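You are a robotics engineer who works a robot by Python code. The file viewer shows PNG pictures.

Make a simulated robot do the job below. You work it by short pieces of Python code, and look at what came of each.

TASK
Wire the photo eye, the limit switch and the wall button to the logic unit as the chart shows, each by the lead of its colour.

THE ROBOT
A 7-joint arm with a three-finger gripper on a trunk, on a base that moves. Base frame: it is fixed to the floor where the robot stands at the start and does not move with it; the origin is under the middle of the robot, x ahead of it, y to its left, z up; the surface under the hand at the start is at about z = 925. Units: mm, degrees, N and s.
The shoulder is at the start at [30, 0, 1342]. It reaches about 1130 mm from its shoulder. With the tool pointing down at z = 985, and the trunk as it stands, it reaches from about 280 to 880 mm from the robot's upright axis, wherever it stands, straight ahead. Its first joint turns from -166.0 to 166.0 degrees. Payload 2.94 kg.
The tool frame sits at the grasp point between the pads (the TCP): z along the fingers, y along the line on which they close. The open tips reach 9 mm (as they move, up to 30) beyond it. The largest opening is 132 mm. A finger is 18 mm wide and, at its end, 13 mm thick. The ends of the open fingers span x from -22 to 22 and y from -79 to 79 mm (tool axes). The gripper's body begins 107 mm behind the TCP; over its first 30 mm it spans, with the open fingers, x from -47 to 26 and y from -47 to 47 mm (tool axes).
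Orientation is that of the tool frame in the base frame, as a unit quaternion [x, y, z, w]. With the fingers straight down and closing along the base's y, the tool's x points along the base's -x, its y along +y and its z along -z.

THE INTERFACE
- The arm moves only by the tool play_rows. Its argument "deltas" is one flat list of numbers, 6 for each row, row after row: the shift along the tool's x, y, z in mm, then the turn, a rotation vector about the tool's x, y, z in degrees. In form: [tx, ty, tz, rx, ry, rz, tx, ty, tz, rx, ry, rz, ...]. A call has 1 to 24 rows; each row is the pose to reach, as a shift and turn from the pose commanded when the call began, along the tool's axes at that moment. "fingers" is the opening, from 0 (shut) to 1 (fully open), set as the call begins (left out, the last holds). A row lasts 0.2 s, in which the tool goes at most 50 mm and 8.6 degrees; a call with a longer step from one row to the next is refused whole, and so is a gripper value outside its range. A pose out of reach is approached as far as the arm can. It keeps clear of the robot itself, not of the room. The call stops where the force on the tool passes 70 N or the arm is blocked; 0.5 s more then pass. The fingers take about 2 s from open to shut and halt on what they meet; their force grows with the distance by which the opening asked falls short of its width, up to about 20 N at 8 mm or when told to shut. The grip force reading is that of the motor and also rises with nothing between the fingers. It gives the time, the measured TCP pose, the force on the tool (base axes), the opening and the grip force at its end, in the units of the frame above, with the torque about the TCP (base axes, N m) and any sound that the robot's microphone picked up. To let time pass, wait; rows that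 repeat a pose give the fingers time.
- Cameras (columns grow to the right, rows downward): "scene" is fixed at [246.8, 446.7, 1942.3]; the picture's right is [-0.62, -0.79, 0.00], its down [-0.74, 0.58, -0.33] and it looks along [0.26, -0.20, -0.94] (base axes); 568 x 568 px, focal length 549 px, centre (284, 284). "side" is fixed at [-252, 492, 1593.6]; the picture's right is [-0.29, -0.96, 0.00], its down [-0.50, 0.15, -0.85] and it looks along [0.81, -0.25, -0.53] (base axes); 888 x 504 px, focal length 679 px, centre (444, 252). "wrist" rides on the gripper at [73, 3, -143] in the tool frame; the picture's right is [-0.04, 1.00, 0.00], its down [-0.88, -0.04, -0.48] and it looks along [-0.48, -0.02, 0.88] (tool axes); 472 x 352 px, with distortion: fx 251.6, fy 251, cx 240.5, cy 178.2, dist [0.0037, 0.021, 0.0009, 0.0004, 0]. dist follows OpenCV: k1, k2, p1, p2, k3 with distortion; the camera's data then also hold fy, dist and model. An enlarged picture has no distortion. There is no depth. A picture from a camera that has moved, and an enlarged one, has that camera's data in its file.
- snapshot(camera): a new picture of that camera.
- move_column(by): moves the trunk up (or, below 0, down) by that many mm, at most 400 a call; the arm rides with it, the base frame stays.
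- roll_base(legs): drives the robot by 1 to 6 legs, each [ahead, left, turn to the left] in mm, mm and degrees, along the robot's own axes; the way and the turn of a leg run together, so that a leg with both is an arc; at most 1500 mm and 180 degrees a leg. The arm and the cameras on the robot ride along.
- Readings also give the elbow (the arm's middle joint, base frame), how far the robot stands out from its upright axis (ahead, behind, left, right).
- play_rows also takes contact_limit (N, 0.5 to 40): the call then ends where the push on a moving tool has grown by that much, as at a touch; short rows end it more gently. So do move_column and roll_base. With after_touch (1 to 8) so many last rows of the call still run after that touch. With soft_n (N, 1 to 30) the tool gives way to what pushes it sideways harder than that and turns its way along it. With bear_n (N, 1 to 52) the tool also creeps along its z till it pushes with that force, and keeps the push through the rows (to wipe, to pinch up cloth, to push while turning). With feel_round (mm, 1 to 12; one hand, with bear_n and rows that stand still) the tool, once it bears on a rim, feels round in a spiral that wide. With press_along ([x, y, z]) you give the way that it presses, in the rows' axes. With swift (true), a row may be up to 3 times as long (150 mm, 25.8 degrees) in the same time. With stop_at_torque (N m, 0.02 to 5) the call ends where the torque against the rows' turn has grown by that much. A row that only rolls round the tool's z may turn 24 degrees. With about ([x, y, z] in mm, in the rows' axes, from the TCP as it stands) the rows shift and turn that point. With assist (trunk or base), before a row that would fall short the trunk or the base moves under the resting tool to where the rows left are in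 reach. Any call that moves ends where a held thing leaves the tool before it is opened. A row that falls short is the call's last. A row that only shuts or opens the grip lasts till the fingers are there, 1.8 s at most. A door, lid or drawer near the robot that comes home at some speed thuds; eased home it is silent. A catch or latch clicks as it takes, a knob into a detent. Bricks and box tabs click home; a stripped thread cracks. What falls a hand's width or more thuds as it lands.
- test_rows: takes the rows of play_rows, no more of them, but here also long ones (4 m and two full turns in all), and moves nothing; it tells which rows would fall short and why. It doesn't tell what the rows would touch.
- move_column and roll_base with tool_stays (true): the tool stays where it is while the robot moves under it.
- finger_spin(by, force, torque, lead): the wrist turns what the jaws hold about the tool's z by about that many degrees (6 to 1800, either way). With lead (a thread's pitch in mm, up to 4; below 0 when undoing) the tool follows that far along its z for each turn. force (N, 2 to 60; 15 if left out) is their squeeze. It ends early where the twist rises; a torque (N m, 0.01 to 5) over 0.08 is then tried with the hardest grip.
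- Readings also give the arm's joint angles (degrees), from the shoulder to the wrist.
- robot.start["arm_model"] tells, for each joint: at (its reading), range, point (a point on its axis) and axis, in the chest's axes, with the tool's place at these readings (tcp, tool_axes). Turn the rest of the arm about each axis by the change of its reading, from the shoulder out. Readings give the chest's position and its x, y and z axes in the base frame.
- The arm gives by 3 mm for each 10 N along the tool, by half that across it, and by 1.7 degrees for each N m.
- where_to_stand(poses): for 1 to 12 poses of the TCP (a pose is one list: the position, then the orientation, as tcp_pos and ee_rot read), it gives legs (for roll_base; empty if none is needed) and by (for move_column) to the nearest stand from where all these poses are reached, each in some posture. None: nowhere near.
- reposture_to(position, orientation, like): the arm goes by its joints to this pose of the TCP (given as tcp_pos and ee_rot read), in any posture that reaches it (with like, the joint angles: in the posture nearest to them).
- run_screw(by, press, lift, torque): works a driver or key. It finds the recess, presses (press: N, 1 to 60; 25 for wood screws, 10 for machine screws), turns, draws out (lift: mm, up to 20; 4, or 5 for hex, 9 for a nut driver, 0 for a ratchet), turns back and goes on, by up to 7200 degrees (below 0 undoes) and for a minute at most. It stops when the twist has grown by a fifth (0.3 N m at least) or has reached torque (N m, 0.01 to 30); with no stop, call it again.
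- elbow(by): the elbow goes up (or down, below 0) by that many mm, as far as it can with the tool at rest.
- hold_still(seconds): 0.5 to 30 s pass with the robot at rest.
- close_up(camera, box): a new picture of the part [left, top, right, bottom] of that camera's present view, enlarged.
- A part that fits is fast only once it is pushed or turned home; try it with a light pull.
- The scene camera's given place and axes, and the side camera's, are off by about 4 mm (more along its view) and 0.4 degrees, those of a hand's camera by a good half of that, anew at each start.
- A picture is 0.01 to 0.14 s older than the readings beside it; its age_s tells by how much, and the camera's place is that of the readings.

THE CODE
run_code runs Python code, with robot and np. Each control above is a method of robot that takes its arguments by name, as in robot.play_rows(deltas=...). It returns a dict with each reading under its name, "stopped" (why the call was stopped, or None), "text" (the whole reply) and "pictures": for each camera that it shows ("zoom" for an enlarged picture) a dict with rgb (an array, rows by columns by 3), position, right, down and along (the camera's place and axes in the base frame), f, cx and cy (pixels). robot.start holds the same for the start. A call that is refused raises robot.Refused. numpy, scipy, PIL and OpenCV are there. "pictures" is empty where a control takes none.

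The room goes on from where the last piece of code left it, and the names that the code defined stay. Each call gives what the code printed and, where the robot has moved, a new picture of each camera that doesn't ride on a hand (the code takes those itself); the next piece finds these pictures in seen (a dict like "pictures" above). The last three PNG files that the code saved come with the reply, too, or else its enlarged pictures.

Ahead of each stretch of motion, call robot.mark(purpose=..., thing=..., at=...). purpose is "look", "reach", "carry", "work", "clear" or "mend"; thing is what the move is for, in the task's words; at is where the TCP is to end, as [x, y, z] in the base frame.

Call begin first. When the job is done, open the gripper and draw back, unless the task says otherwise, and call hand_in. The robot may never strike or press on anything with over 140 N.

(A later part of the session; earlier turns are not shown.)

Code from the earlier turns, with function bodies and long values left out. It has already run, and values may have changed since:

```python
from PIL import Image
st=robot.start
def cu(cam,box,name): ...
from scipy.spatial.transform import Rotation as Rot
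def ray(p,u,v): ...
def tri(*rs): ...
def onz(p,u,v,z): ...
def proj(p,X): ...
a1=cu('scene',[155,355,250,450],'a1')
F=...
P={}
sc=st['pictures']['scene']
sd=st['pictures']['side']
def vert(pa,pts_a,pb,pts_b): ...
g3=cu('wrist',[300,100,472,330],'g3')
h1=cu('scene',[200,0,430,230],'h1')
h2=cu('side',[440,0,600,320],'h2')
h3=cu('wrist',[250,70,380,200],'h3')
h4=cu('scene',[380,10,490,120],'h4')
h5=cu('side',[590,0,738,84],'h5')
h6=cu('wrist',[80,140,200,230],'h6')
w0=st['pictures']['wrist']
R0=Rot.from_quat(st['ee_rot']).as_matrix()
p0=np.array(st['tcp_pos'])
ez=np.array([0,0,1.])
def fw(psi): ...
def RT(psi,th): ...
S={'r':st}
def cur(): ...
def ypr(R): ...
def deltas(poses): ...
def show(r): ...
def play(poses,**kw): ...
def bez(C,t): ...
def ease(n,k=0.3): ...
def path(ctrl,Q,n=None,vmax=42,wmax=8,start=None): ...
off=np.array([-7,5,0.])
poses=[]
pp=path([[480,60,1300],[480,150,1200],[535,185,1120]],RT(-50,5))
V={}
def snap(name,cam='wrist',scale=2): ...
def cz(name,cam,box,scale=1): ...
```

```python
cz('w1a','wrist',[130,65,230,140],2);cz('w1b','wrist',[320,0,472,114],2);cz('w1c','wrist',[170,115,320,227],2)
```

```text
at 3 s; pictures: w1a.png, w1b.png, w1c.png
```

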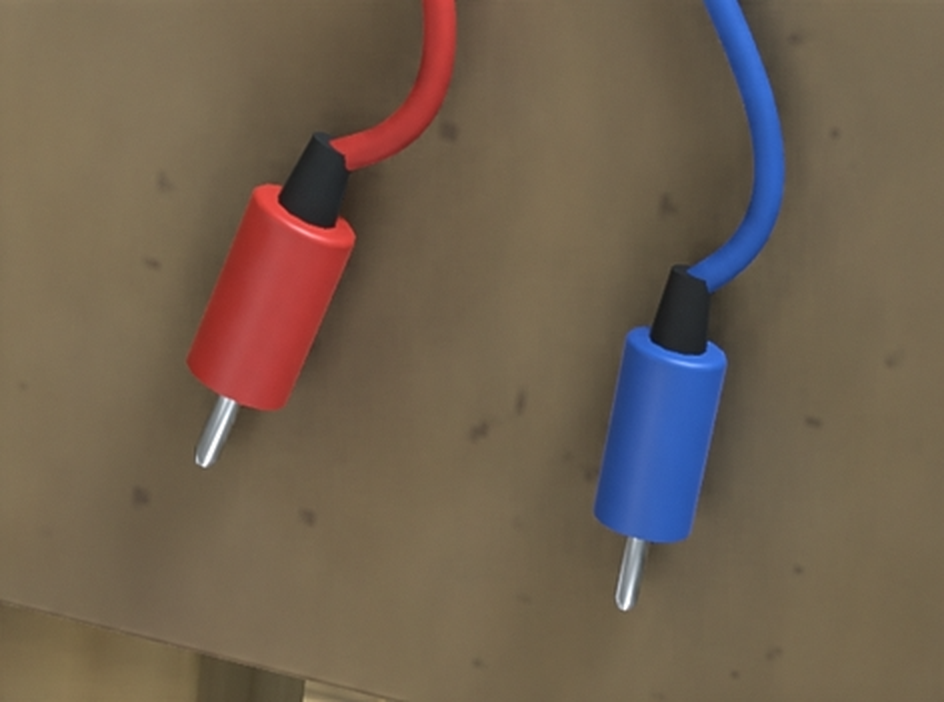

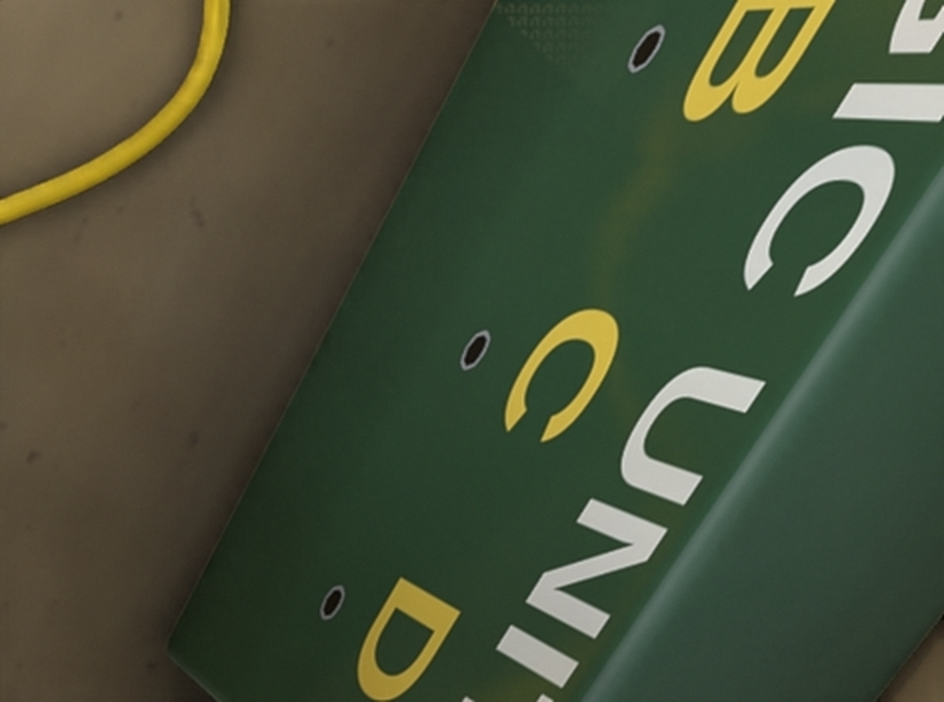

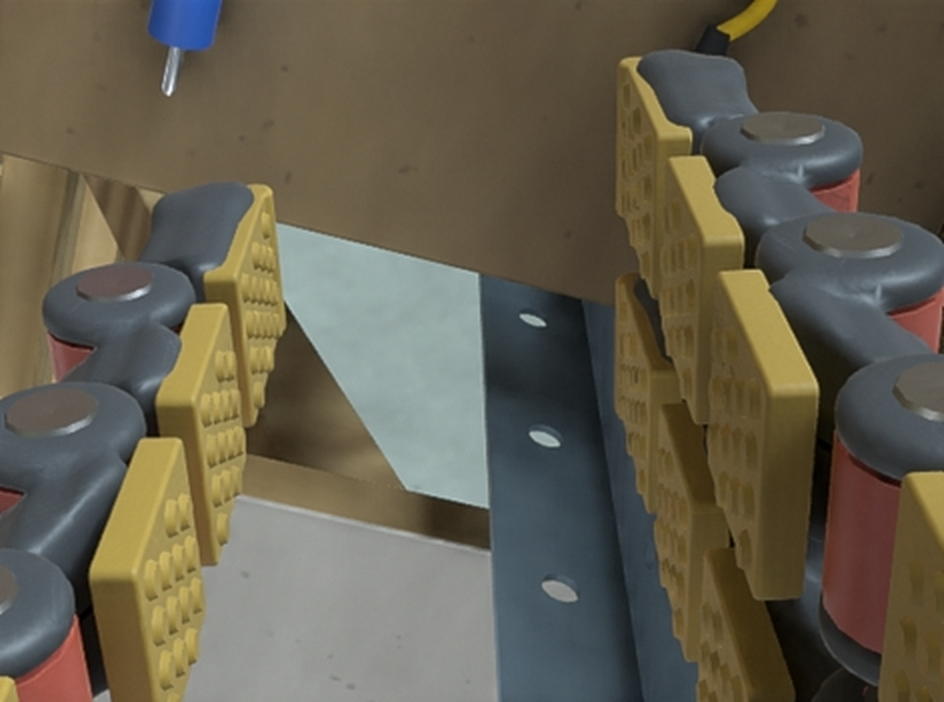

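```python
cz('s1a','side',[420,168,568,252]);cz('c1a','scene',[255,165,350,260])
print(S['r']['text'])
for p in (w0,V['w1']):
    q,Q=p.get('pose',(p0,R0));print(Q.T@(p['position']-q),np.round(Q.T@p['right'],4).tolist(),np.round(Q.T@p['along'],4).tolist())
print({a:b for a,b in V['w1a'].items() if a not in('rgb',)})
```

```text
time: 3.4
tcp_pos: [535.4, 186.9, 1119.6]
ee_rot: [0.421, 0.906, -0.019, 0.038]
ft_force: [-0.3, -0.1, -0.7]
moment: [-0.02, 0.0, 0.01]
finger_gap: 39.1
finger_force: 0.0
joint angles: [-22.5, 9.9, 37.5, 93.3, -7.7, 37.9, 78.4]
elbow: [242.7, 87.9, 1684.4]
joints allow a turn about the tool's z of: [90.0, -250.0]
trunk travel left (down, up): [-406.0, 134.0]
robot x, y, heading: [-1.0, -2.2, 0.2]
stands out: [586.0, 270.0, 282.0, 270.0]
chest position: [5.4, 2.1, 1341.1]
chest axes: [[1.0, 0.0, -0.0042], [0.0, 1.0, -0.0024], [0.0042, 0.0024, 1.0]]
[  72.78    2.35 -141.75] [-0.0442, 0.999, 0.0007] [-0.4768, -0.0218, 0.8787]
[  72.2     2.6  -143.65] [-0.0437, 0.9991, -0.0012] [-0.4753, -0.0196, 0.8797]
{'position': array([ 483.4,  253.1, 1256.6]), 'right': array([0.79, 0.61, 0.  ]), 'down': array([ 0.51, -0.66,  0.55]), 'along': array([ 0.34, -0.43, -0.84]), 'f': 2351.0, 'cx': 1036.6, 'cy': 1059.4, 'age_s': 0.027, 'pose': (array([ 535.4,  186.9, 1119.6]), array([[-0.64,  0.76,  0.05],
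       [ 0.76,  0.64, -0.07],
       [-0.08, -0.  , -1.  ]])), 'cam': 'wrist'}
at 3 s; pictures: s1a.png, c1a.png
```

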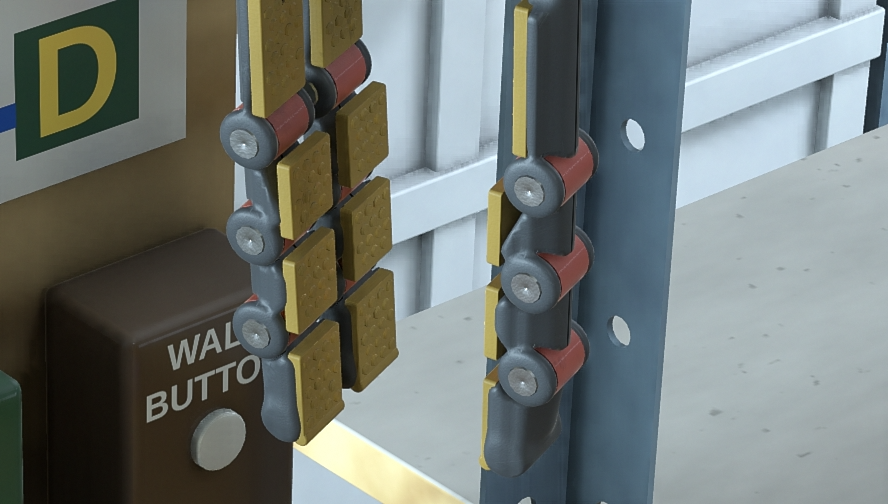

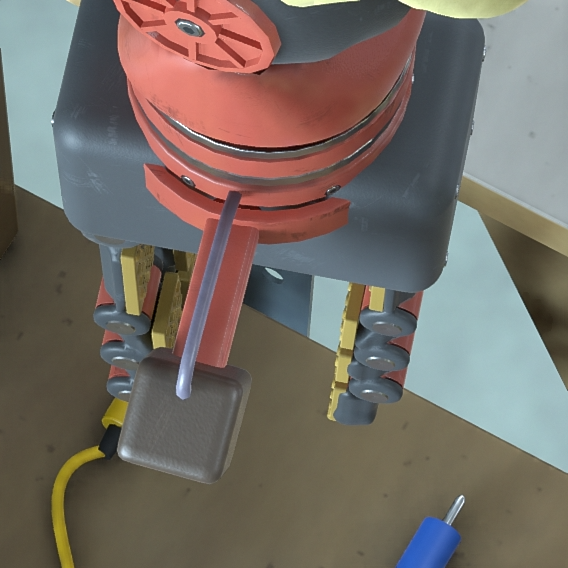

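```python
from scipy.optimize import least_squares
def camR(p): 
    M=np.column_stack([p['right'],p['down'],p['along']]);U,_,Wt=np.linalg.svd(M);return U@Wt
Rwn=Rot.from_matrix([R0.T@camR(w0),V['w1']['pose'][1].T@camR(V['w1'])]).mean().as_matrix();twn=np.array([72.7,2.7,-143.])
ST={0:dict(pose=(p0,R0),cam=w0),1:dict(pose=V['w1']['pose'],cam=V['w1'])}
OBS=[]
def which(p):
    if np.allclose(p['position'],sc['position']):return 'scene'
    if np.allclose(p['position'],sd['position']):return 'side'
    return 'wrist'
def ob(name,stop,p,u,v,s=1.0):
    o,d=ray(p,u,v);c=camR(p).T@d
    OBS.append((name,stop,which(p),c[:2]/c[2],s/p['f']))
for k,(s,t) in F.items():
    if k in('PE','LS','A','B','C','D','WB'): ob(k,0,*s,0.7);ob(k,0,*t,0.7)
    elif k.endswith('tip'): ob(k,0,*s,1.2);ob(k,0,*t,1.2)
    elif k.endswith('back'): ob(k,0,*s,2.5);ob(k,0,*t,2.5)
for n,s,t in [('pin3',(h4,169,383),(h5,195,311)),('pin2',(h4,190,309),(h5,210,186)),('pin1',(h4,213,233),(h5,224,55))]:
    ob('T0'+n,0,*s);ob('T0'+n,0,*t)
ob('T0pin3',0,g3,341,69,1.5);ob('T0pin2',0,g3,393,103.5,1.5)
ob('T0th3',0,h5,794,239);ob('T0th3',0,h6,62,154,1.5)
ob('Y2tip',0,h3,292.5,133.5,1)
w=V['w1a'];ob('R2tip',1,w,202,466,2);ob('B2tip',1,w,624,610,2)
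w=V['w1b'];ob('B',1,w,646.5,49);ob('C',1,w,475.5,350);ob('D',1,w,332.5,602.5)
w=V['w1c'];s=V['s1a'];c=V['c1a']
ob('T1pin3',1,w,783,126,2);ob('T1pin2',1,w,854,234,2);ob('T1th3',1,w,114,282,2);ob('T1th2',1,w,51,409,2)
ob('T1pin3',1,s,255,335);ob('T1pin2',1,s,249.5,241);ob('T1pin1',1,s,244,145);ob('T1th3',1,s,522,382);ob('T1th2',1,s,525,288);ob('T1th1',1,s,528,191.5)
ob('T1pin1',1,c,120,327,1.5);ob('T1th1',1,c,387,328,1.5);ob('T1th2',1,c,381,364,1.5);ob('T1th3',1,c,375,397,1.5)
CAL={}
def BA(verbose=True):
    names=sorted({o[0] for o in OBS});stops=sorted(ST)
    ni={n:i for i,n in enumerate(names)};si={s:i for i,s in enumerate(stops)}
    base={'scene':(sc['position'],camR(sc)),'side':(sd['position'],camR(sd)),'wrist':(twn,Rwn)}
    cR={s:camR(ST[s]['cam']) for s in stops}
    def unpack(x):
        C={k:(base[k][0]+base[k][1]@x[6*i:6*i+3],base[k][1]@Rot.from_rotvec(np.radians(x[6*i+3:6*i+6])).as_matrix()) for i,k in enumerate(base)}
        T={s:(ST[s]['pose'][0]+x[18+6*i:21+6*i],Rot.from_rotvec(np.radians(x[21+6*i:24+6*i])).as_matrix()@ST[s]['pose'][1]) for s,i in si.items()}
        return C,T,x[18+6*len(stops):].reshape(-1,3)
    def campose(C,T,n,s,c):
        o,Rc=C[c];q,Q=T[s]
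        if n[0]=='T': return (o,Rc) if c=='wrist' else (Q.T@(o-q),Q.T@Rc)
        return (q+Q@o,Q@Rc) if c=='wrist' else (o,Rc)
    x0=np.zeros(18+6*len(stops)+3*len(names));C,T,X=unpack(x0)
    for n in names:
        rs=[]
        for m,s,c,xy,sg in OBS:
            if m==n:
                o,Rc=campose(C,T,n,s,c);d=Rc@np.r_[xy,1];rs.append((o,d/np.linalg.norm(d)))
        X[ni[n]]=tri(*rs)[0]
    def res(x):
        C,T,X=unpack(x);r=[]
        for n,s,c,xy,sg in OBS:
            o,Rc=campose(C,T,n,s,c);v=Rc.T@(X[ni[n]]-o);r+=list((v[:2]/v[2]-xy)/sg)
        r+=list(x[:18]/np.array([4,4,7,.4,.4,.4]*2+[2.2,2.2,4,.25,.25,.25]))
        for s,i in si.items():
            r+=list(x[18+6*i:24+6*i]/np.array([.6]*3+[.12]*3))
            q,Q=T[s];r+=list((q+Q@twn-ST[s]['cam']['position'])/SC[0]);r+=list(np.degrees(Rot.from_matrix(Q@Rwn@cR[s].T).as_rotvec())/SC[1])
        return np.array(r)
    sol=least_squares(res,x0,loss='soft_l1',f_scale=2);C,T,X=unpack(sol.x)
    sdv=np.sqrt(np.diag(np.linalg.inv(sol.jac.T@sol.jac)))
    CAL.update(C=C,T=T,X={n:X[ni[n]].copy() for n in names})
    print('cost',sol.cost,'n',len(sol.fun)-len(x0));print(sol.x[:18].reshape(3,6));print(sdv[12:18])
    for i,o in enumerate(OBS):
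        if np.abs(sol.fun[2*i:2*i+2]).max()>2.2: print('res',o[:3],sol.fun[2*i:2*i+2])
    if verbose:
        for n in names: print(n,X[ni[n]],sdv[18+6*len(stops):].reshape(-1,3)[ni[n]])
SC=[.5,.1]
BA()
```

```text
cost 7.892603447517545 n 61
[[ 2.05  1.01  4.59 -0.16 -0.06  0.09]
 [ 0.31 -0.58 -0.66 -0.06 -0.03  0.01]
 [-0.25  1.    0.34 -0.01 -0.09  0.13]]
[1.23 1.61 2.59 0.13 0.13 0.15]
A [596.96 394.18 982.48] [1.51 1.6  3.09]
B [612.63 354.97 981.97] [1.41 1.5  3.08]
B1back [379.96 451.53 933.13] [2.09 2.02 3.13]
B1tip [366.28 499.25 934.22] [2.01 2.11 2.93]
B2back [499.07 156.59 934.8 ] [1.93 1.56 3.42]
B2tip [517.71 110.1  933.54] [1.52 1.33 3.16]
C [627.78 315.83 982.16] [1.38 1.41 3.14]
D [643.28 276.75 981.96] [1.37 1.34 3.21]
LS [564.04 478.03 982.58] [1.62 1.82 3.01]
PE [537.1  546.68 982.3 ] [1.74 2.01 2.99]
R1back [433.5  460.07 933.23] [2.04 1.98 3.19]
R1tip [428.07 509.31 934.07] [1.92 2.07 2.98]
R2back [453.28 141.64 934.21] [1.96 1.59 3.35]
R2tip [459.    92.46 933.77] [1.64 1.36 3.07]
T0pin1 [ 21.92  79.41 -75.17] [1.29 1.16 2.77]
T0pin2 [ 21.67  78.31 -48.73] [1.23 1.13 2.75]
T0pin3 [ 22.19  78.07 -22.81] [1.25 1.13 2.75]
T0th3 [  9.33 -79.68 -22.79] [1.39 1.44 2.92]
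T1pin1 [ 21.65  33.33 -53.09] [1.29 1.14 2.77]
T1pin2 [ 22.08  32.61 -27.52] [1.28 1.17 2.78]
T1pin3 [22.23 31.92 -1.56] [1.28 1.18 2.8 ]
T1th1 [  9.08 -33.89 -53.52] [1.32 1.2  2.73]
T1th2 [  9.47 -33.48 -27.87] [1.27 1.21 2.73]
T1th3 [  9.42 -32.96  -1.88] [1.28 1.22 2.75]
WB [677.62 190.94 981.55] [1.36 1.25 3.37]
Y1back [486.52 490.18 933.08] [2.04 2.02 3.27]
Y1tip [467.44 536.19 934.32] [1.9  2.1  3.03]
Y2back [602.65 194.23 934.75] [1.93 1.51 3.6 ]
Y2tip [621.87 147.82 933.35] [1.38 1.35 3.42]
at 3 s; pictures: none, as the robot has not moved
```

```python
import inspect
PRI=[lambda X:[(X['T1pin3'][2]-0.3)/.5,(X['T0pin3'][2]+20.7)/.5,(X['T1pin3'][1]+X['T1th3'][1]+X['T1pin2'][1]+X['T1th2'][1])/4/.3]]
def BA(verbose=True):
    names=sorted({o[0] for o in OBS});stops=sorted(ST)
    ni={n:i for i,n in enumerate(names)};si={s:i for i,s in enumerate(stops)}
    base={'scene':(sc['position'],camR(sc)),'side':(sd['position'],camR(sd)),'wrist':(twn,Rwn)}
    cR={s:camR(ST[s]['cam']) for s in stops}
    def unpack(x):
        C={k:(base[k][0]+base[k][1]@x[6*i:6*i+3],base[k][1]@Rot.from_rotvec(np.radians(x[6*i+3:6*i+6])).as_matrix()) for i,k in enumerate(base)}
        T={s:(ST[s]['pose'][0]+x[18+6*i:21+6*i],Rot.from_rotvec(np.radians(x[21+6*i:24+6*i])).as_matrix()@ST[s]['pose'][1]) for s,i in si.items()}
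        return C,T,x[18+6*len(stops):].reshape(-1,3)
    def campose(C,T,n,s,c):
        o,Rc=C[c];q,Q=T[s]
        if n[0]=='T': return (o,Rc) if c=='wrist' else (Q.T@(o-q),Q.T@Rc)
        return (q+Q@o,Q@Rc) if c=='wrist' else (o,Rc)
    x0=np.zeros(18+6*len(stops)+3*len(names));C,T,X=unpack(x0)
    for n in names:
        rs=[]
        for m,s,c,xy,sg in OBS:
            if m==n:
                o,Rc=campose(C,T,n,s,c);d=Rc@np.r_[xy,1];rs.append((o,d/np.linalg.norm(d)))
        X[ni[n]]=tri(*rs)[0]
    def res(x):
        C,T,X=unpack(x);r=[]
        for n,s,c,xy,sg in OBS:
            o,Rc=campose(C,T,n,s,c);v=Rc.T@(X[ni[n]]-o);r+=list((v[:2]/v[2]-xy)/sg)
        r+=list(x[:18]/np.array([4,4,7,.4,.4,.4]*2+[2.2,2.2,4,.25,.25,.25]))
        for s,i in si.items():
            r+=list(x[18+6*i:24+6*i]/np.array([.6]*3+[.12]*3))
            q,Q=T[s];r+=list((q+Q@twn-ST[s]['cam']['position'])/SC[0]);r+=list(np.degrees(Rot.from_matrix(Q@Rwn@cR[s].T).as_rotvec())/SC[1])
        XD={n:X[ni[n]] for n in names}
        for f_ in PRI: r+=list(f_(XD))
        return np.array(r)
    sol=least_squares(res,x0,loss='soft_l1',f_scale=2);C,T,X=unpack(sol.x)
    sdv=np.sqrt(np.diag(np.linalg.inv(sol.jac.T@sol.jac)))
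    CAL.update(C=C,T=T,X={n:X[ni[n]].copy() for n in names})
    print('cost',sol.cost,'n',len(sol.fun)-len(x0));print(sol.x[:18].reshape(3,6));print(sdv[12:18])
    for i,o in enumerate(OBS):
        if np.abs(sol.fun[2*i:2*i+2]).max()>2.2: print('res',o[:3],sol.fun[2*i:2*i+2])
    for n in names:
        if verbose is True or n in verbose: print(n,X[ni[n]],sdv[18+6*len(stops):].reshape(-1,3)[ni[n]])
SOCK=['PE','LS','A','B','C','D','WB']
PRI.append(lambda X:[(X[k][2]-X['B'][2])/.3 for k in SOCK if k!='B'])
BA(SOCK+['Y2tip','Y2back','B2tip','R2tip','Y1tip','B1tip','T1pin3'])
X=CAL['X']
ZP=np.mean([X[k+'tip'][2] for k in['Y1','R1','B1','Y2','B2','R2']]);print('ZP',ZP)
TH=5
def grasp_pose(tip,psi,xf=23.1,zc=24.8,th=None):
    Q=RT(psi,th or TH);t=np.array([tip[0],tip[1],ZP])
    return t-fw(psi)*(14+xf)-zc*Q[:,2],Q
g,Q=grasp_pose(X['Y2tip'],-67.3);print(g)
pre=g+ez*40
r=play(path([pre+[-25,0,70],pre+ez*30,pre],Q,vmax=35))
snap('w2');cz('w2a','wrist',[190,115,300,197],2)
```

```text
cost 8.959776489023731 n 70
[[ 1.43  1.2   7.72 -0.15 -0.04  0.11]
 [-0.1   1.24  1.89 -0.02 -0.01 -0.02]
 [ 0.27  0.39  2.31 -0.02 -0.12  0.12]]
[0.45 1.06 0.97 0.12 0.13 0.14]
A [597.74 393.71 980.4 ] [1.03 1.44 1.08]
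B [613.12 354.54 980.33] [0.98 1.35 1.05]
B1tip [367.26 498.7  932.16] [1.38 1.91 1.3 ]
B2tip [518.28 110.02 932.07] [1.14 1.05 1.21]
C [628.33 315.48 980.38] [0.98 1.25 1.08]
D [643.73 276.44 980.32] [1.   1.17 1.09]
LS [564.9  477.48 980.41] [1.1  1.66 1.08]
PE [537.88 546.07 980.29] [1.18 1.86 1.08]
R2tip [459.64  92.41 932.28] [1.23 1.06 1.19]
T1pin3 [21.83 32.32  0.33] [1.21 0.35 0.44]
WB [677.81 190.83 980.27] [1.06 1.06 1.09]
Y1tip [468.33 535.58 932.26] [1.32 1.93 1.34]
Y2back [603.12 194.01 933.23] [1.69 1.33 1.93]
Y2tip [622.27 147.69 931.94] [1.15 1.1  1.33]
ZP 932.1246359932288
[607.12 183.91 956.83]
t 5.0 tcp [605.6, 182.7, 997.7] ypr [-67.22   4.9    0.09] F [1.0, 0.4, -0.2] M [-0.01, -0.01, 0.01] gap 39.1 0.1 stop None
    joint angles: [-19.7, 28.4, 38.8, 78.6, -9.0, 33.8, 94.6]
    joints allow a turn about the tool's z of: [70.0, -260.0]
at 5 s; pictures: scene, side, w2.png, w2a.png
```

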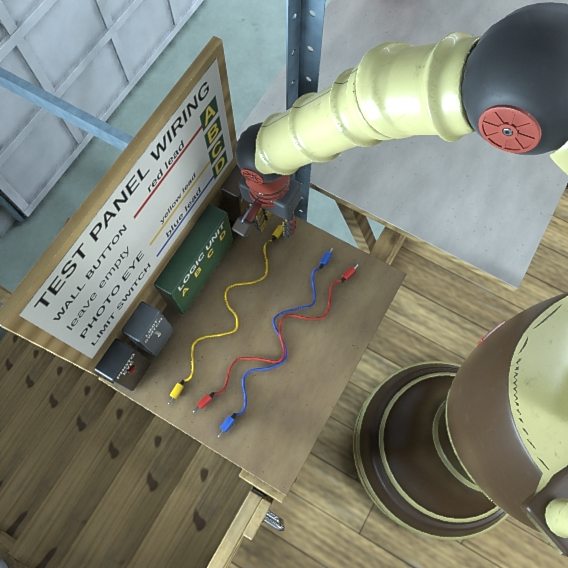

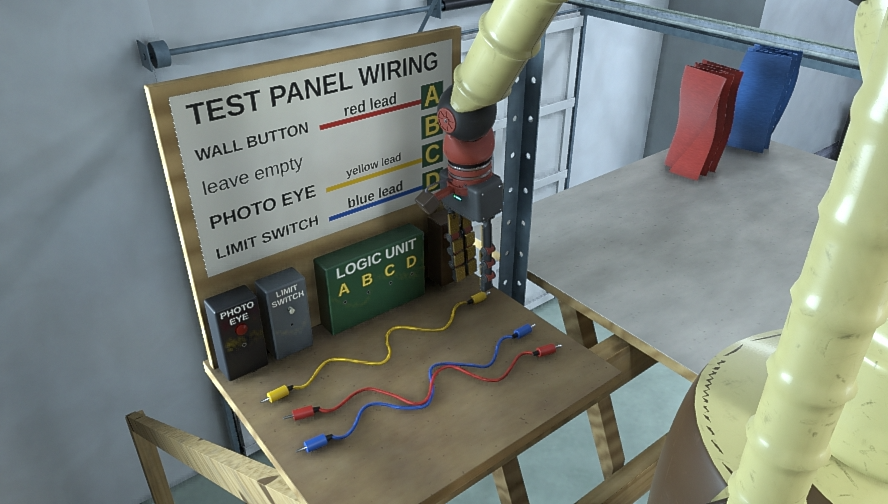

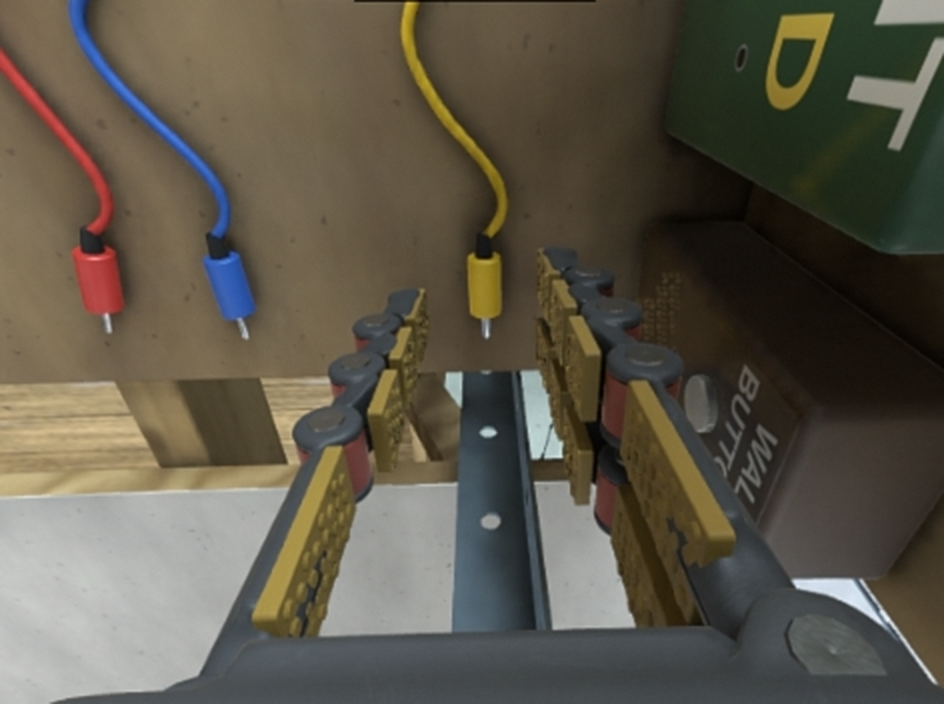

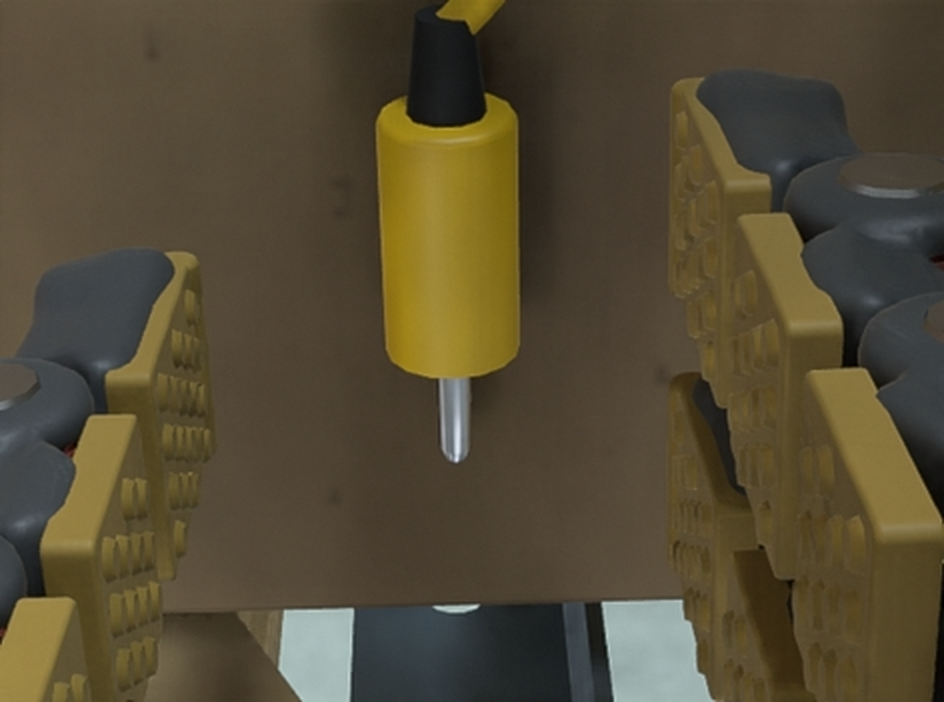

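```python
cz('w2b','wrist',[25,105,145,195],2);cz('w2c','wrist',[325,0,425,75],2);cz('s2a','side',[410,230,558,314])
```

```text
at 5 s; pictures: w2b.png, w2c.png, s2a.png
```

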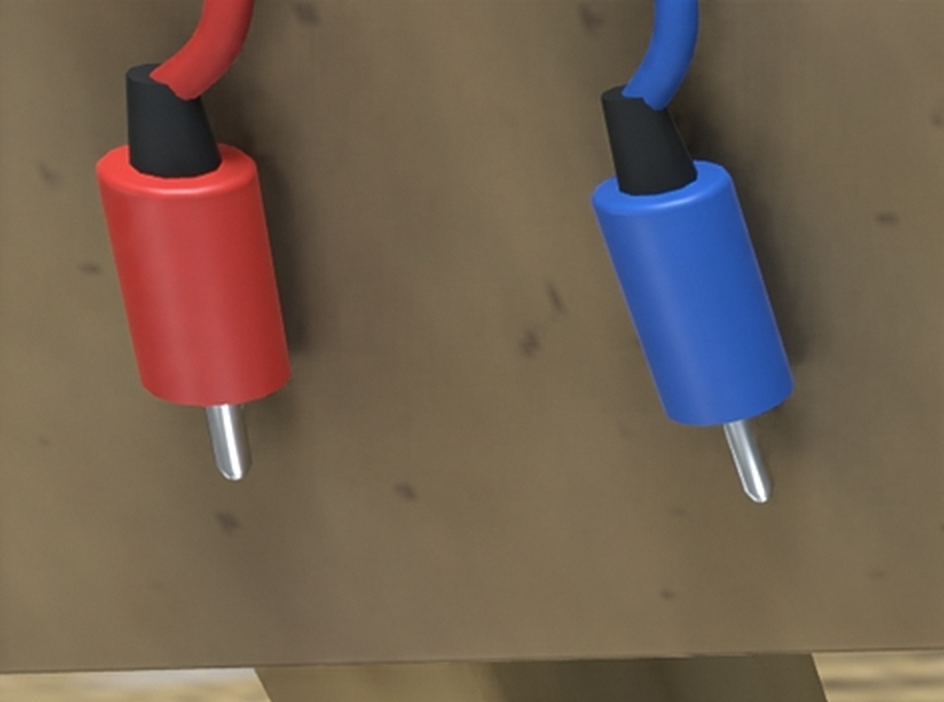

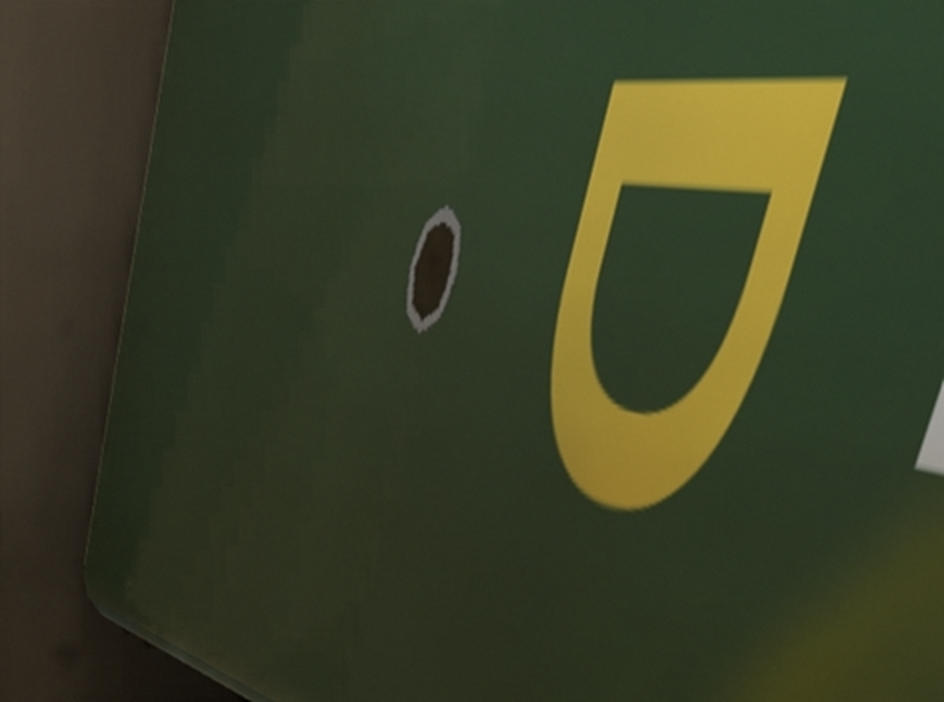

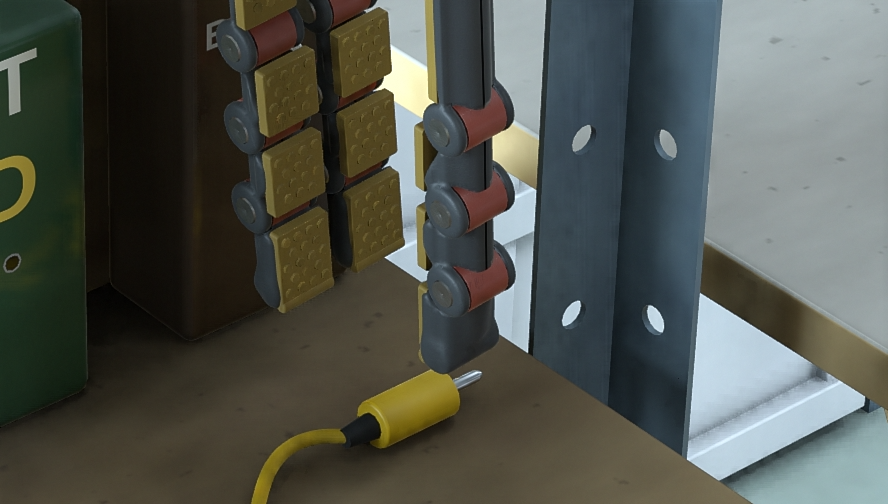

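```python
ST[2]=dict(pose=V['w2']['pose'],cam=V['w2'])
ob('Y2tip',2,V['w2a'],456,460,2.5);ob('R2tip',2,V['w2b'],235,477,2.5);ob('B2tip',2,V['w2b'],761,500,2.5);ob('D',2,V['w2c'],433.5,269.5,1.5)
s=V['s2a'];ob('T1pin3',2,s,245,209.5);ob('T1pin2',2,s,238,128);ob('T1pin1',2,s,231,47);ob('T1th3',2,s,442,294);ob('T1th2',2,s,440,213);ob('T1th1',2,s,438.5,131.5)
BA(SOCK+['Y2tip','Y2back','B2tip','R2tip','Y1tip','B1tip','T1pin3','T1th3'])
X=CAL['X'];ZP=np.mean([X[k+'tip'][2] for k in['Y1','R1','B1','Y2','B2','R2']]);print('ZP',ZP)
def tpose(p):
    # best tool pose for a wrist picture
    q,Q=p['pose'];Qc=camR(p)@Rwn.T
    Qm=Rot.from_matrix([Q,Qc]).mean().as_matrix()
    return (q+p['position']-Qm@twn)/2,Qm
def cray(p,u,v,frame='base',pose=None):
    o,d=ray(p,u,v);c=camR(p).T@d;k=which(p);o,Rc=CAL['C'][k];d=Rc@c
    if k=='wrist':
        if frame=='tool':return o,d
        q,Q=pose or tpose(p);return q+Q@o,Q@d
    if frame=='base':return o,d
    q,Q=pose or p['pose'];return Q.T@(o-q),Q.T@d
def hit(r,i,val): o,d=r;return o+d*(val-o[i])/d[i]
for s_ in ST: print(s_,ST[s_]['pose'][0],CAL['T'][s_][0],ST[s_]['cam']['position']-ST[s_]['pose'][1]@twn,ypr(ST[s_]['pose'][1]),ypr(camR(ST[s_]['cam'])@Rwn.T))
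print('pad corners (side cam)')
for uv in[(285,312),(334,284),(358,272),(405,244)]: print(hit(cray(s,*uv,'tool',CAL['T'][2]),1,19.5))
print('pad corners (wrist cam)')
for uv in[(672,80),(672,295),(670,375),(670,560),(197,253),(217,450)]: print(hit(cray(V['w2a'],*uv,'tool'),2,29.5))
t=hit(cray(V['w2a'],456,460),2,ZP);b=hit(cray(V['w2a'],443,13),2,ZP);print(t,b,np.degrees(np.arctan2(*(t-b)[1::-1])),np.linalg.norm(t-b))
l=hit(cray(V['w2a'],381,240),2,ZP);rr=hit(cray(V['w2a'],520,238),2,ZP);print(np.linalg.norm(l-rr))
```

```text
cost 15.28810311269485 n 96
[[ 0.75  0.88  6.97 -0.21  0.01  0.11]
 [-0.47 -0.26  0.64 -0.14  0.01 -0.03]
 [ 0.29  0.2   2.3   0.05 -0.12  0.14]]
[0.43 0.93 0.83 0.1  0.11 0.13]
A [597.31 394.09 979.72] [0.8  1.3  0.78]
B [612.67 354.88 979.65] [0.72 1.21 0.74]
B1tip [366.54 499.25 931.85] [1.15 1.73 1.08]
B2tip [517.5  110.2  931.68] [0.81 0.97 0.88]
C [627.88 315.78 979.68] [0.7  1.13 0.76]
D [643.35 276.75 979.62] [0.66 1.06 0.76]
LS [564.49 477.97 979.76] [0.9  1.48 0.78]
PE [537.48 546.65 979.66] [1.   1.64 0.78]
R2tip [458.95  92.49 931.75] [0.9 1.  0.9]
T1pin3 [22.24 32.35  0.31] [1.04 0.34 0.43]
T1th3 [  9.43 -32.46   0.09] [1.05 0.33 0.54]
WB [677.34 190.99 979.56] [0.77 0.96 0.78]
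Y1tip [467.74 536.17 931.76] [1.12 1.72 1.08]
Y2back [602.58 194.17 932.45] [1.52 1.25 1.74]
Y2tip [621.6  147.82 931.28] [0.71 0.96 0.92]
ZP 931.6557904434195
0 [ 536.4  -54.  1332.7] [ 536.53  -54.2  1332.23] [ 536.32  -54.35 1331.45] [ 0.11 -0.11  0.  ] [ 0.1  -0.06 -0.06]
1 [ 535.4  186.9 1119.6] [ 535.16  186.65 1119.67] [ 535.61  186.5  1120.29] [-49.85   4.87  -0.14] [-49.83   4.82  -0.08]
2 [605.6 182.7 997.7] [606.51 182.62 997.2 ] [606.78 182.7  996.52] [-67.22   4.9    0.09] [-67.35   4.98   0.04]
pad corners (side cam)
[21.06 19.5  28.77]
[ 3.39 19.5  28.66]
[-5.33 19.5  29.18]
[-22.7   19.5   28.69]
pad corners (wrist cam)
[20.73 19.78 29.5 ]
[ 2.07 19.89 29.5 ]
[-5.37 19.76 29.5 ]
[-23.73  19.86  29.5 ]
[  7.74 -20.12  29.5 ]
[-10.73 -20.18  29.5 ]
[621.14 148.02 931.66] [602.53 194.59 931.66] -68.21401804885443 50.14375593638356
14.189549233498093
at 5 s; pictures: none, as the robot has not moved
```

```python
def sync():
    # mean of the tcp reading and the hand camera's reading
    p=robot.snapshot(camera='wrist')['pictures']['wrist'];r=S['r']
    p['pose']=(np.array(r['tcp_pos'],float),Rot.from_quat(r['ee_rot']).as_matrix());S['pose']=tpose(p);S['cam']=p
def cur(): return S['pose'][0].copy(),S['pose'][1].copy()
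def rawpose():
    r=S['r'];return np.array(r['tcp_pos'],float),Rot.from_quat(r['ee_rot']).as_matrix()
def play(poses,**kw):
    r=robot.play_rows(deltas=deltas(poses),**kw);S['r']=r;show(r);sync();print('    best',S['pose'][0],ypr(S['pose'][1]),'aim',poses[-1][0]);return r
_cz=cz;_snap=snap
def cz(*a,**k):
    p=_cz(*a,**k);p['pose']=rawpose() if p['cam']=='wrist' else cur();return p
def snap(*a,**k):
    p=_snap(*a,**k);p['pose']=rawpose();return p
sync()
g,Q=grasp_pose([621.3,148,0],-67.8,xf=24,zc=24.2,th=2.5);print(g)
r=play(path([g],Q,n=5))
cz('w3a','wrist',[180,120,310,217],2);cz('s3a','side',[410,250,558,334])
```

```text
[606.54 184.16 955.83]
t 6.4 tcp [607.7, 184.9, 957.3] ypr [-67.88   3.02   0.24] F [0.1, -0.4, -0.7] M [0.02, 0.03, -0.05] gap 39.1 0.0 stop None
    joint angles: [-18.9, 32.5, 39.6, 76.5, -5.7, 30.7, 91.6]
    joints allow a turn about the tool's z of: [80.0, -260.0]
    best [607.93 184.39 957.43] [-67.78   2.98   0.32] aim [606.54 184.16 955.83]
at 6 s; pictures: scene, side, w3a.png, s3a.png
```

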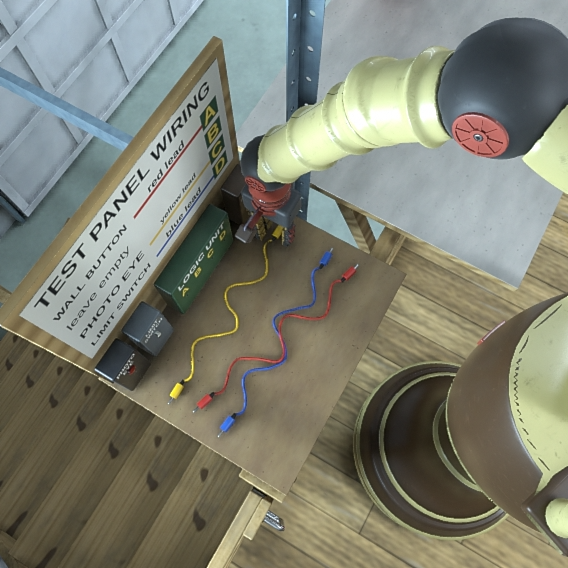

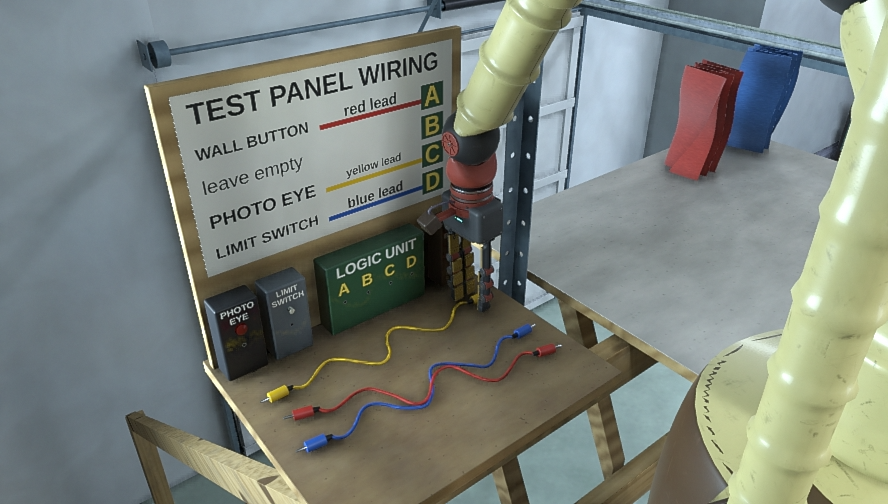

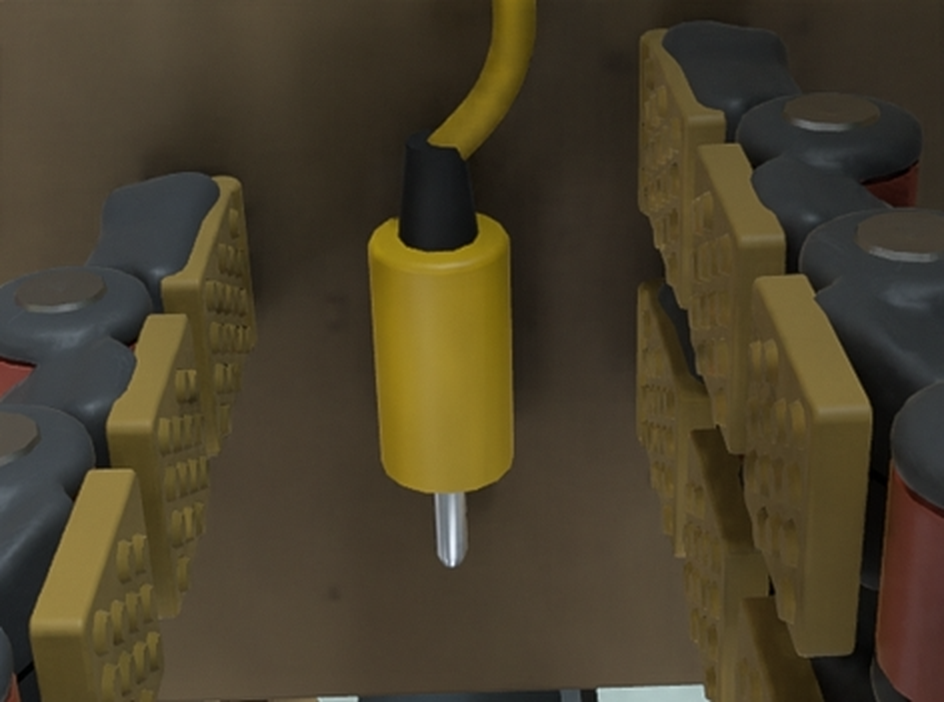

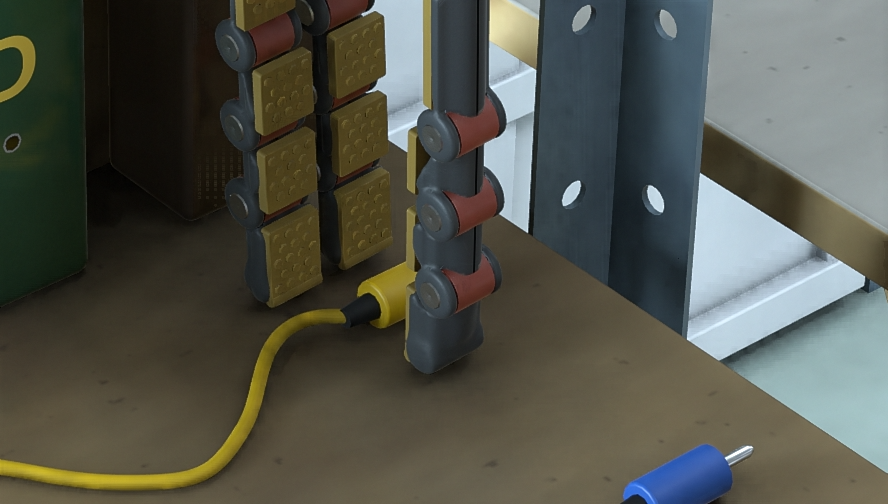

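```python
for i in range(2):
    r=robot.snapshot(camera='wrist');print(r.keys());print(r['text']);p=r['pictures']['wrist'];print(p['position'],S['cam']['position'],V['w3a']['position'],ypr(camR(p)@Rwn.T))
q,Qc=cur()
t=hit(cray(V['w3a'],452,565),2,ZP);print(t,Qc.T@(t-q))
X=CAL['X'];s=V['s3a']
for n,uv in[('T1pin1',(229,48)),('T1pin3',(240,205)),('T1th1',(432,135)),('T1th3',(430,294))]:
    o,d=cray(s,*uv);Y=q+Qc@X[n];print(n,o+d*((Y-o)@d)-Y)
```

```text
dict_keys(['stopped', 'text', 'taken', 'pictures'])
taken
[ 579.7  258.7 1096.6] [ 579.7  258.7 1096.6] [ 579.7  258.7 1096.6] [-67.68   2.94   0.4 ]
dict_keys(['stopped', 'text', 'taken', 'pictures'])
taken
[ 579.7  258.7 1096.6] [ 579.7  258.7 1096.6] [ 579.7  258.7 1096.6] [-67.68   2.94   0.4 ]
[622.1  147.68 931.66] [-37.95  -0.91  27.78]
T1pin1 [-0.04 -0.14 -0.  ]
T1pin3 [-0.13 -0.89  0.2 ]
T1th1 [ 0.23 -0.54  0.61]
T1th3 [-0.   -0.43  0.21]
at 6 s; pictures: none, as the robot has not moved
```

```python
q,Qc=cur()
g2_=q+Qc@np.array([0,-0.7,0])-ez*2.5
r=play(path([g2_],RT(-67.8,2.5),n=4)+[(g2_,RT(-67.8,2.5))]*2,fingers=0)
cz('w4a','wrist',[180,120,310,217],2);cz('s4a','side',[410,250,558,334])
```

```text
t 7.6 tcp [607.5, 183.0, 956.5] ypr [-67.99   2.16  -0.34] F [-1.0, 0.7, 1.4] M [-0.02, -0.03, -0.02] gap 13.6 20.3 stop None
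    mean force: [-0.83, 0.07, 1.14]
    joint angles: [-18.5, 33.3, 39.2, 75.9, -4.1, 31.6, 89.9]
    joints allow a turn about the tool's z of: [80.0, -260.0]
    best [607.27 182.63 956.45] [-67.91   2.2   -0.37] aim [607.29 184.13 954.92]
at 8 s; pictures: scene, side, w4a.png, s4a.png
```

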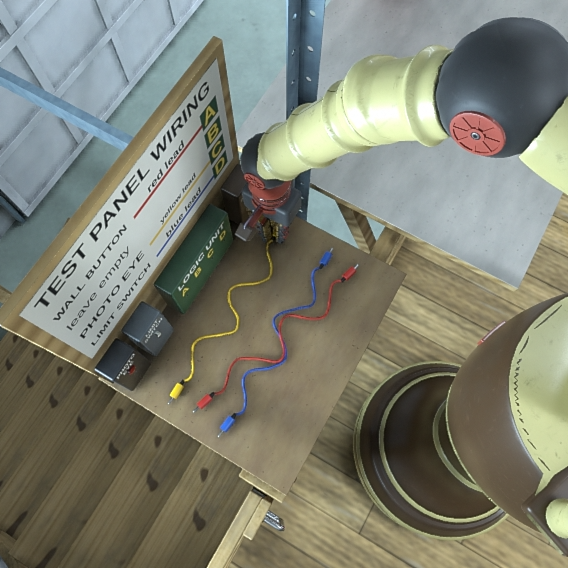

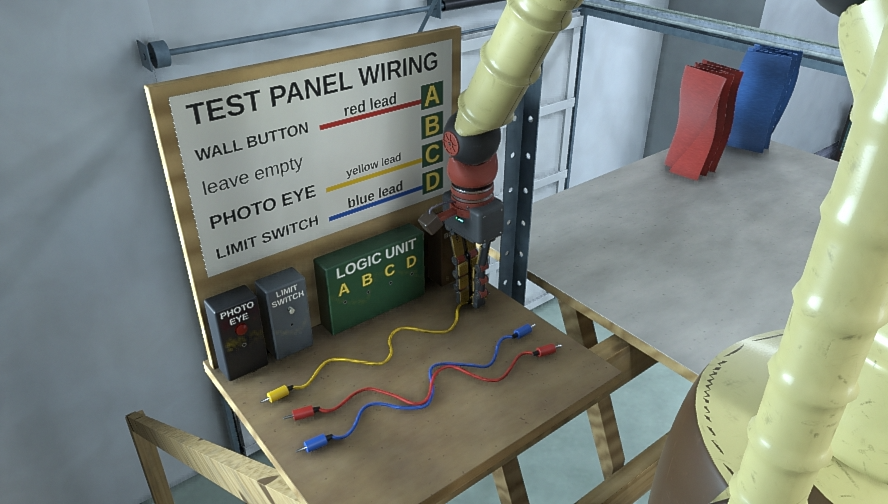

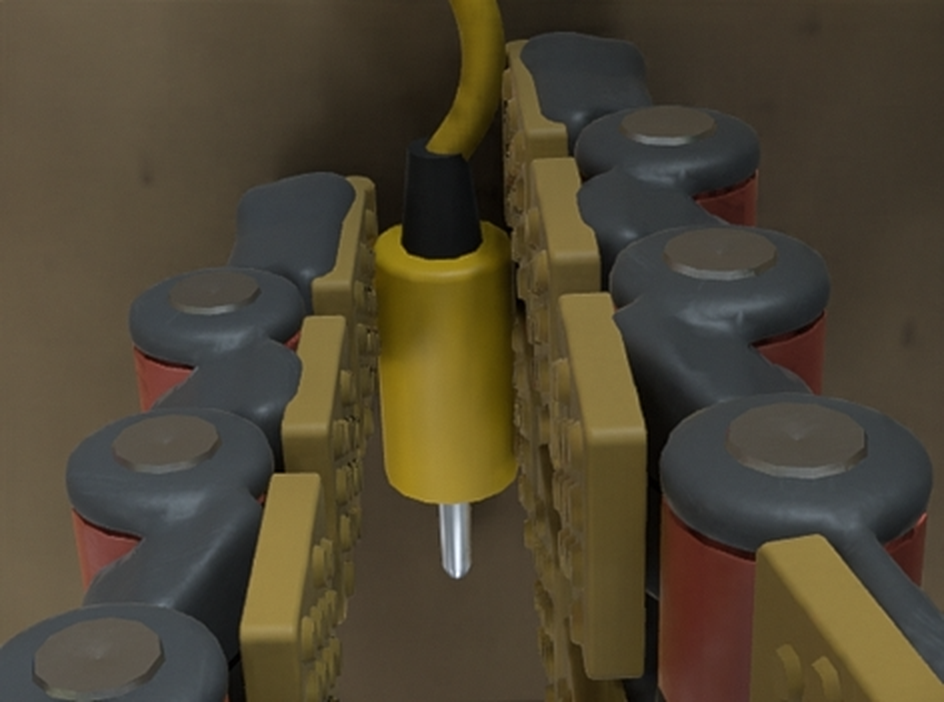

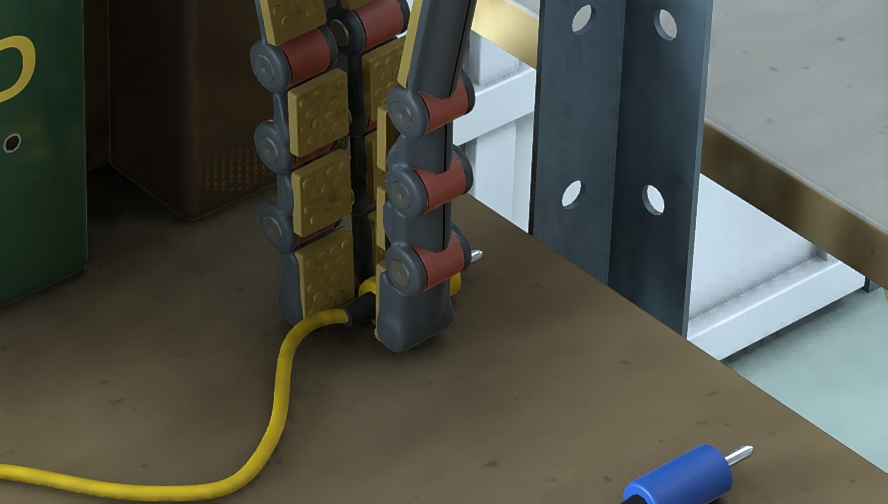

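```python
tipT,e=tri(cray(V['w4a'],458,576,'tool'),cray(V['s4a'],482,253,'tool'));print('tip in tool',tipT,e)
q,Qc=cur();t=hit(cray(V['w4a'],458,576),2,ZP);print(Qc.T@(t-q));tipT=(tipT+Qc.T@(t-q))/2
X=CAL['X'];u_=X['WB']-X['PE'];PSI=np.degrees(np.arctan2(u_[1],u_[0]))+90;N=fw(PSI);LF=np.cross(ez,N);print('PSI',PSI,[round(float((X[k]-X['C'])@N),2) for k in SOCK])
def at_socket(k,d,th,tip=None):
    Q=RT(PSI,th);return CAL['X'][k]-N*d-Q@(tipT if tip is None else tip),Q
e_,Q=at_socket('C',8,2.3)
robot.mark(purpose='carry',thing='yellow lead plug to socket C of the logic unit',at=[float(x) for x in at_socket('C',-14,2.3)[0]])
r=play(path([q+ez*55+LF*10,e_-N*55+ez*5-LF*20,e_-N*30,e_],Q,vmax=30,wmax=7.5))
cz('w5a','wrist',[180,130,310,227],2);uv=proj(sd,X['C']);cz('s5a','side',[uv[0]-64,uv[1]-42,uv[0]+84,uv[1]+42]);snap('w5')
```

```text
tip in tool [-37.38  -0.14  25.86] [0.68, 0.68]
[-38.45  -0.3   26.29]
PSI 21.467403951566737 [0.36, 0.36, 0.21, 0.16, 0.0, 0.11, 0.36]
t 11.8 tcp [583.9, 299.2, 1004.8] ypr [21.32  2.36  0.14] F [-0.4, -1.3, -1.0] M [-0.03, -0.01, -0.03] gap 13.6 20.0 stop None
    joint angles: [-28.3, 30.2, 36.5, 77.4, -0.2, 33.2, 7.3]
    joints allow a turn about the tool's z of: [160.0, -180.0]
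    best [ 583.75  298.75 1003.94] [21.35  2.34  0.1 ] aim [ 584.13  298.81 1004.22]
at 12 s; pictures: scene, side, w5a.png, s5a.png, w5.png
```

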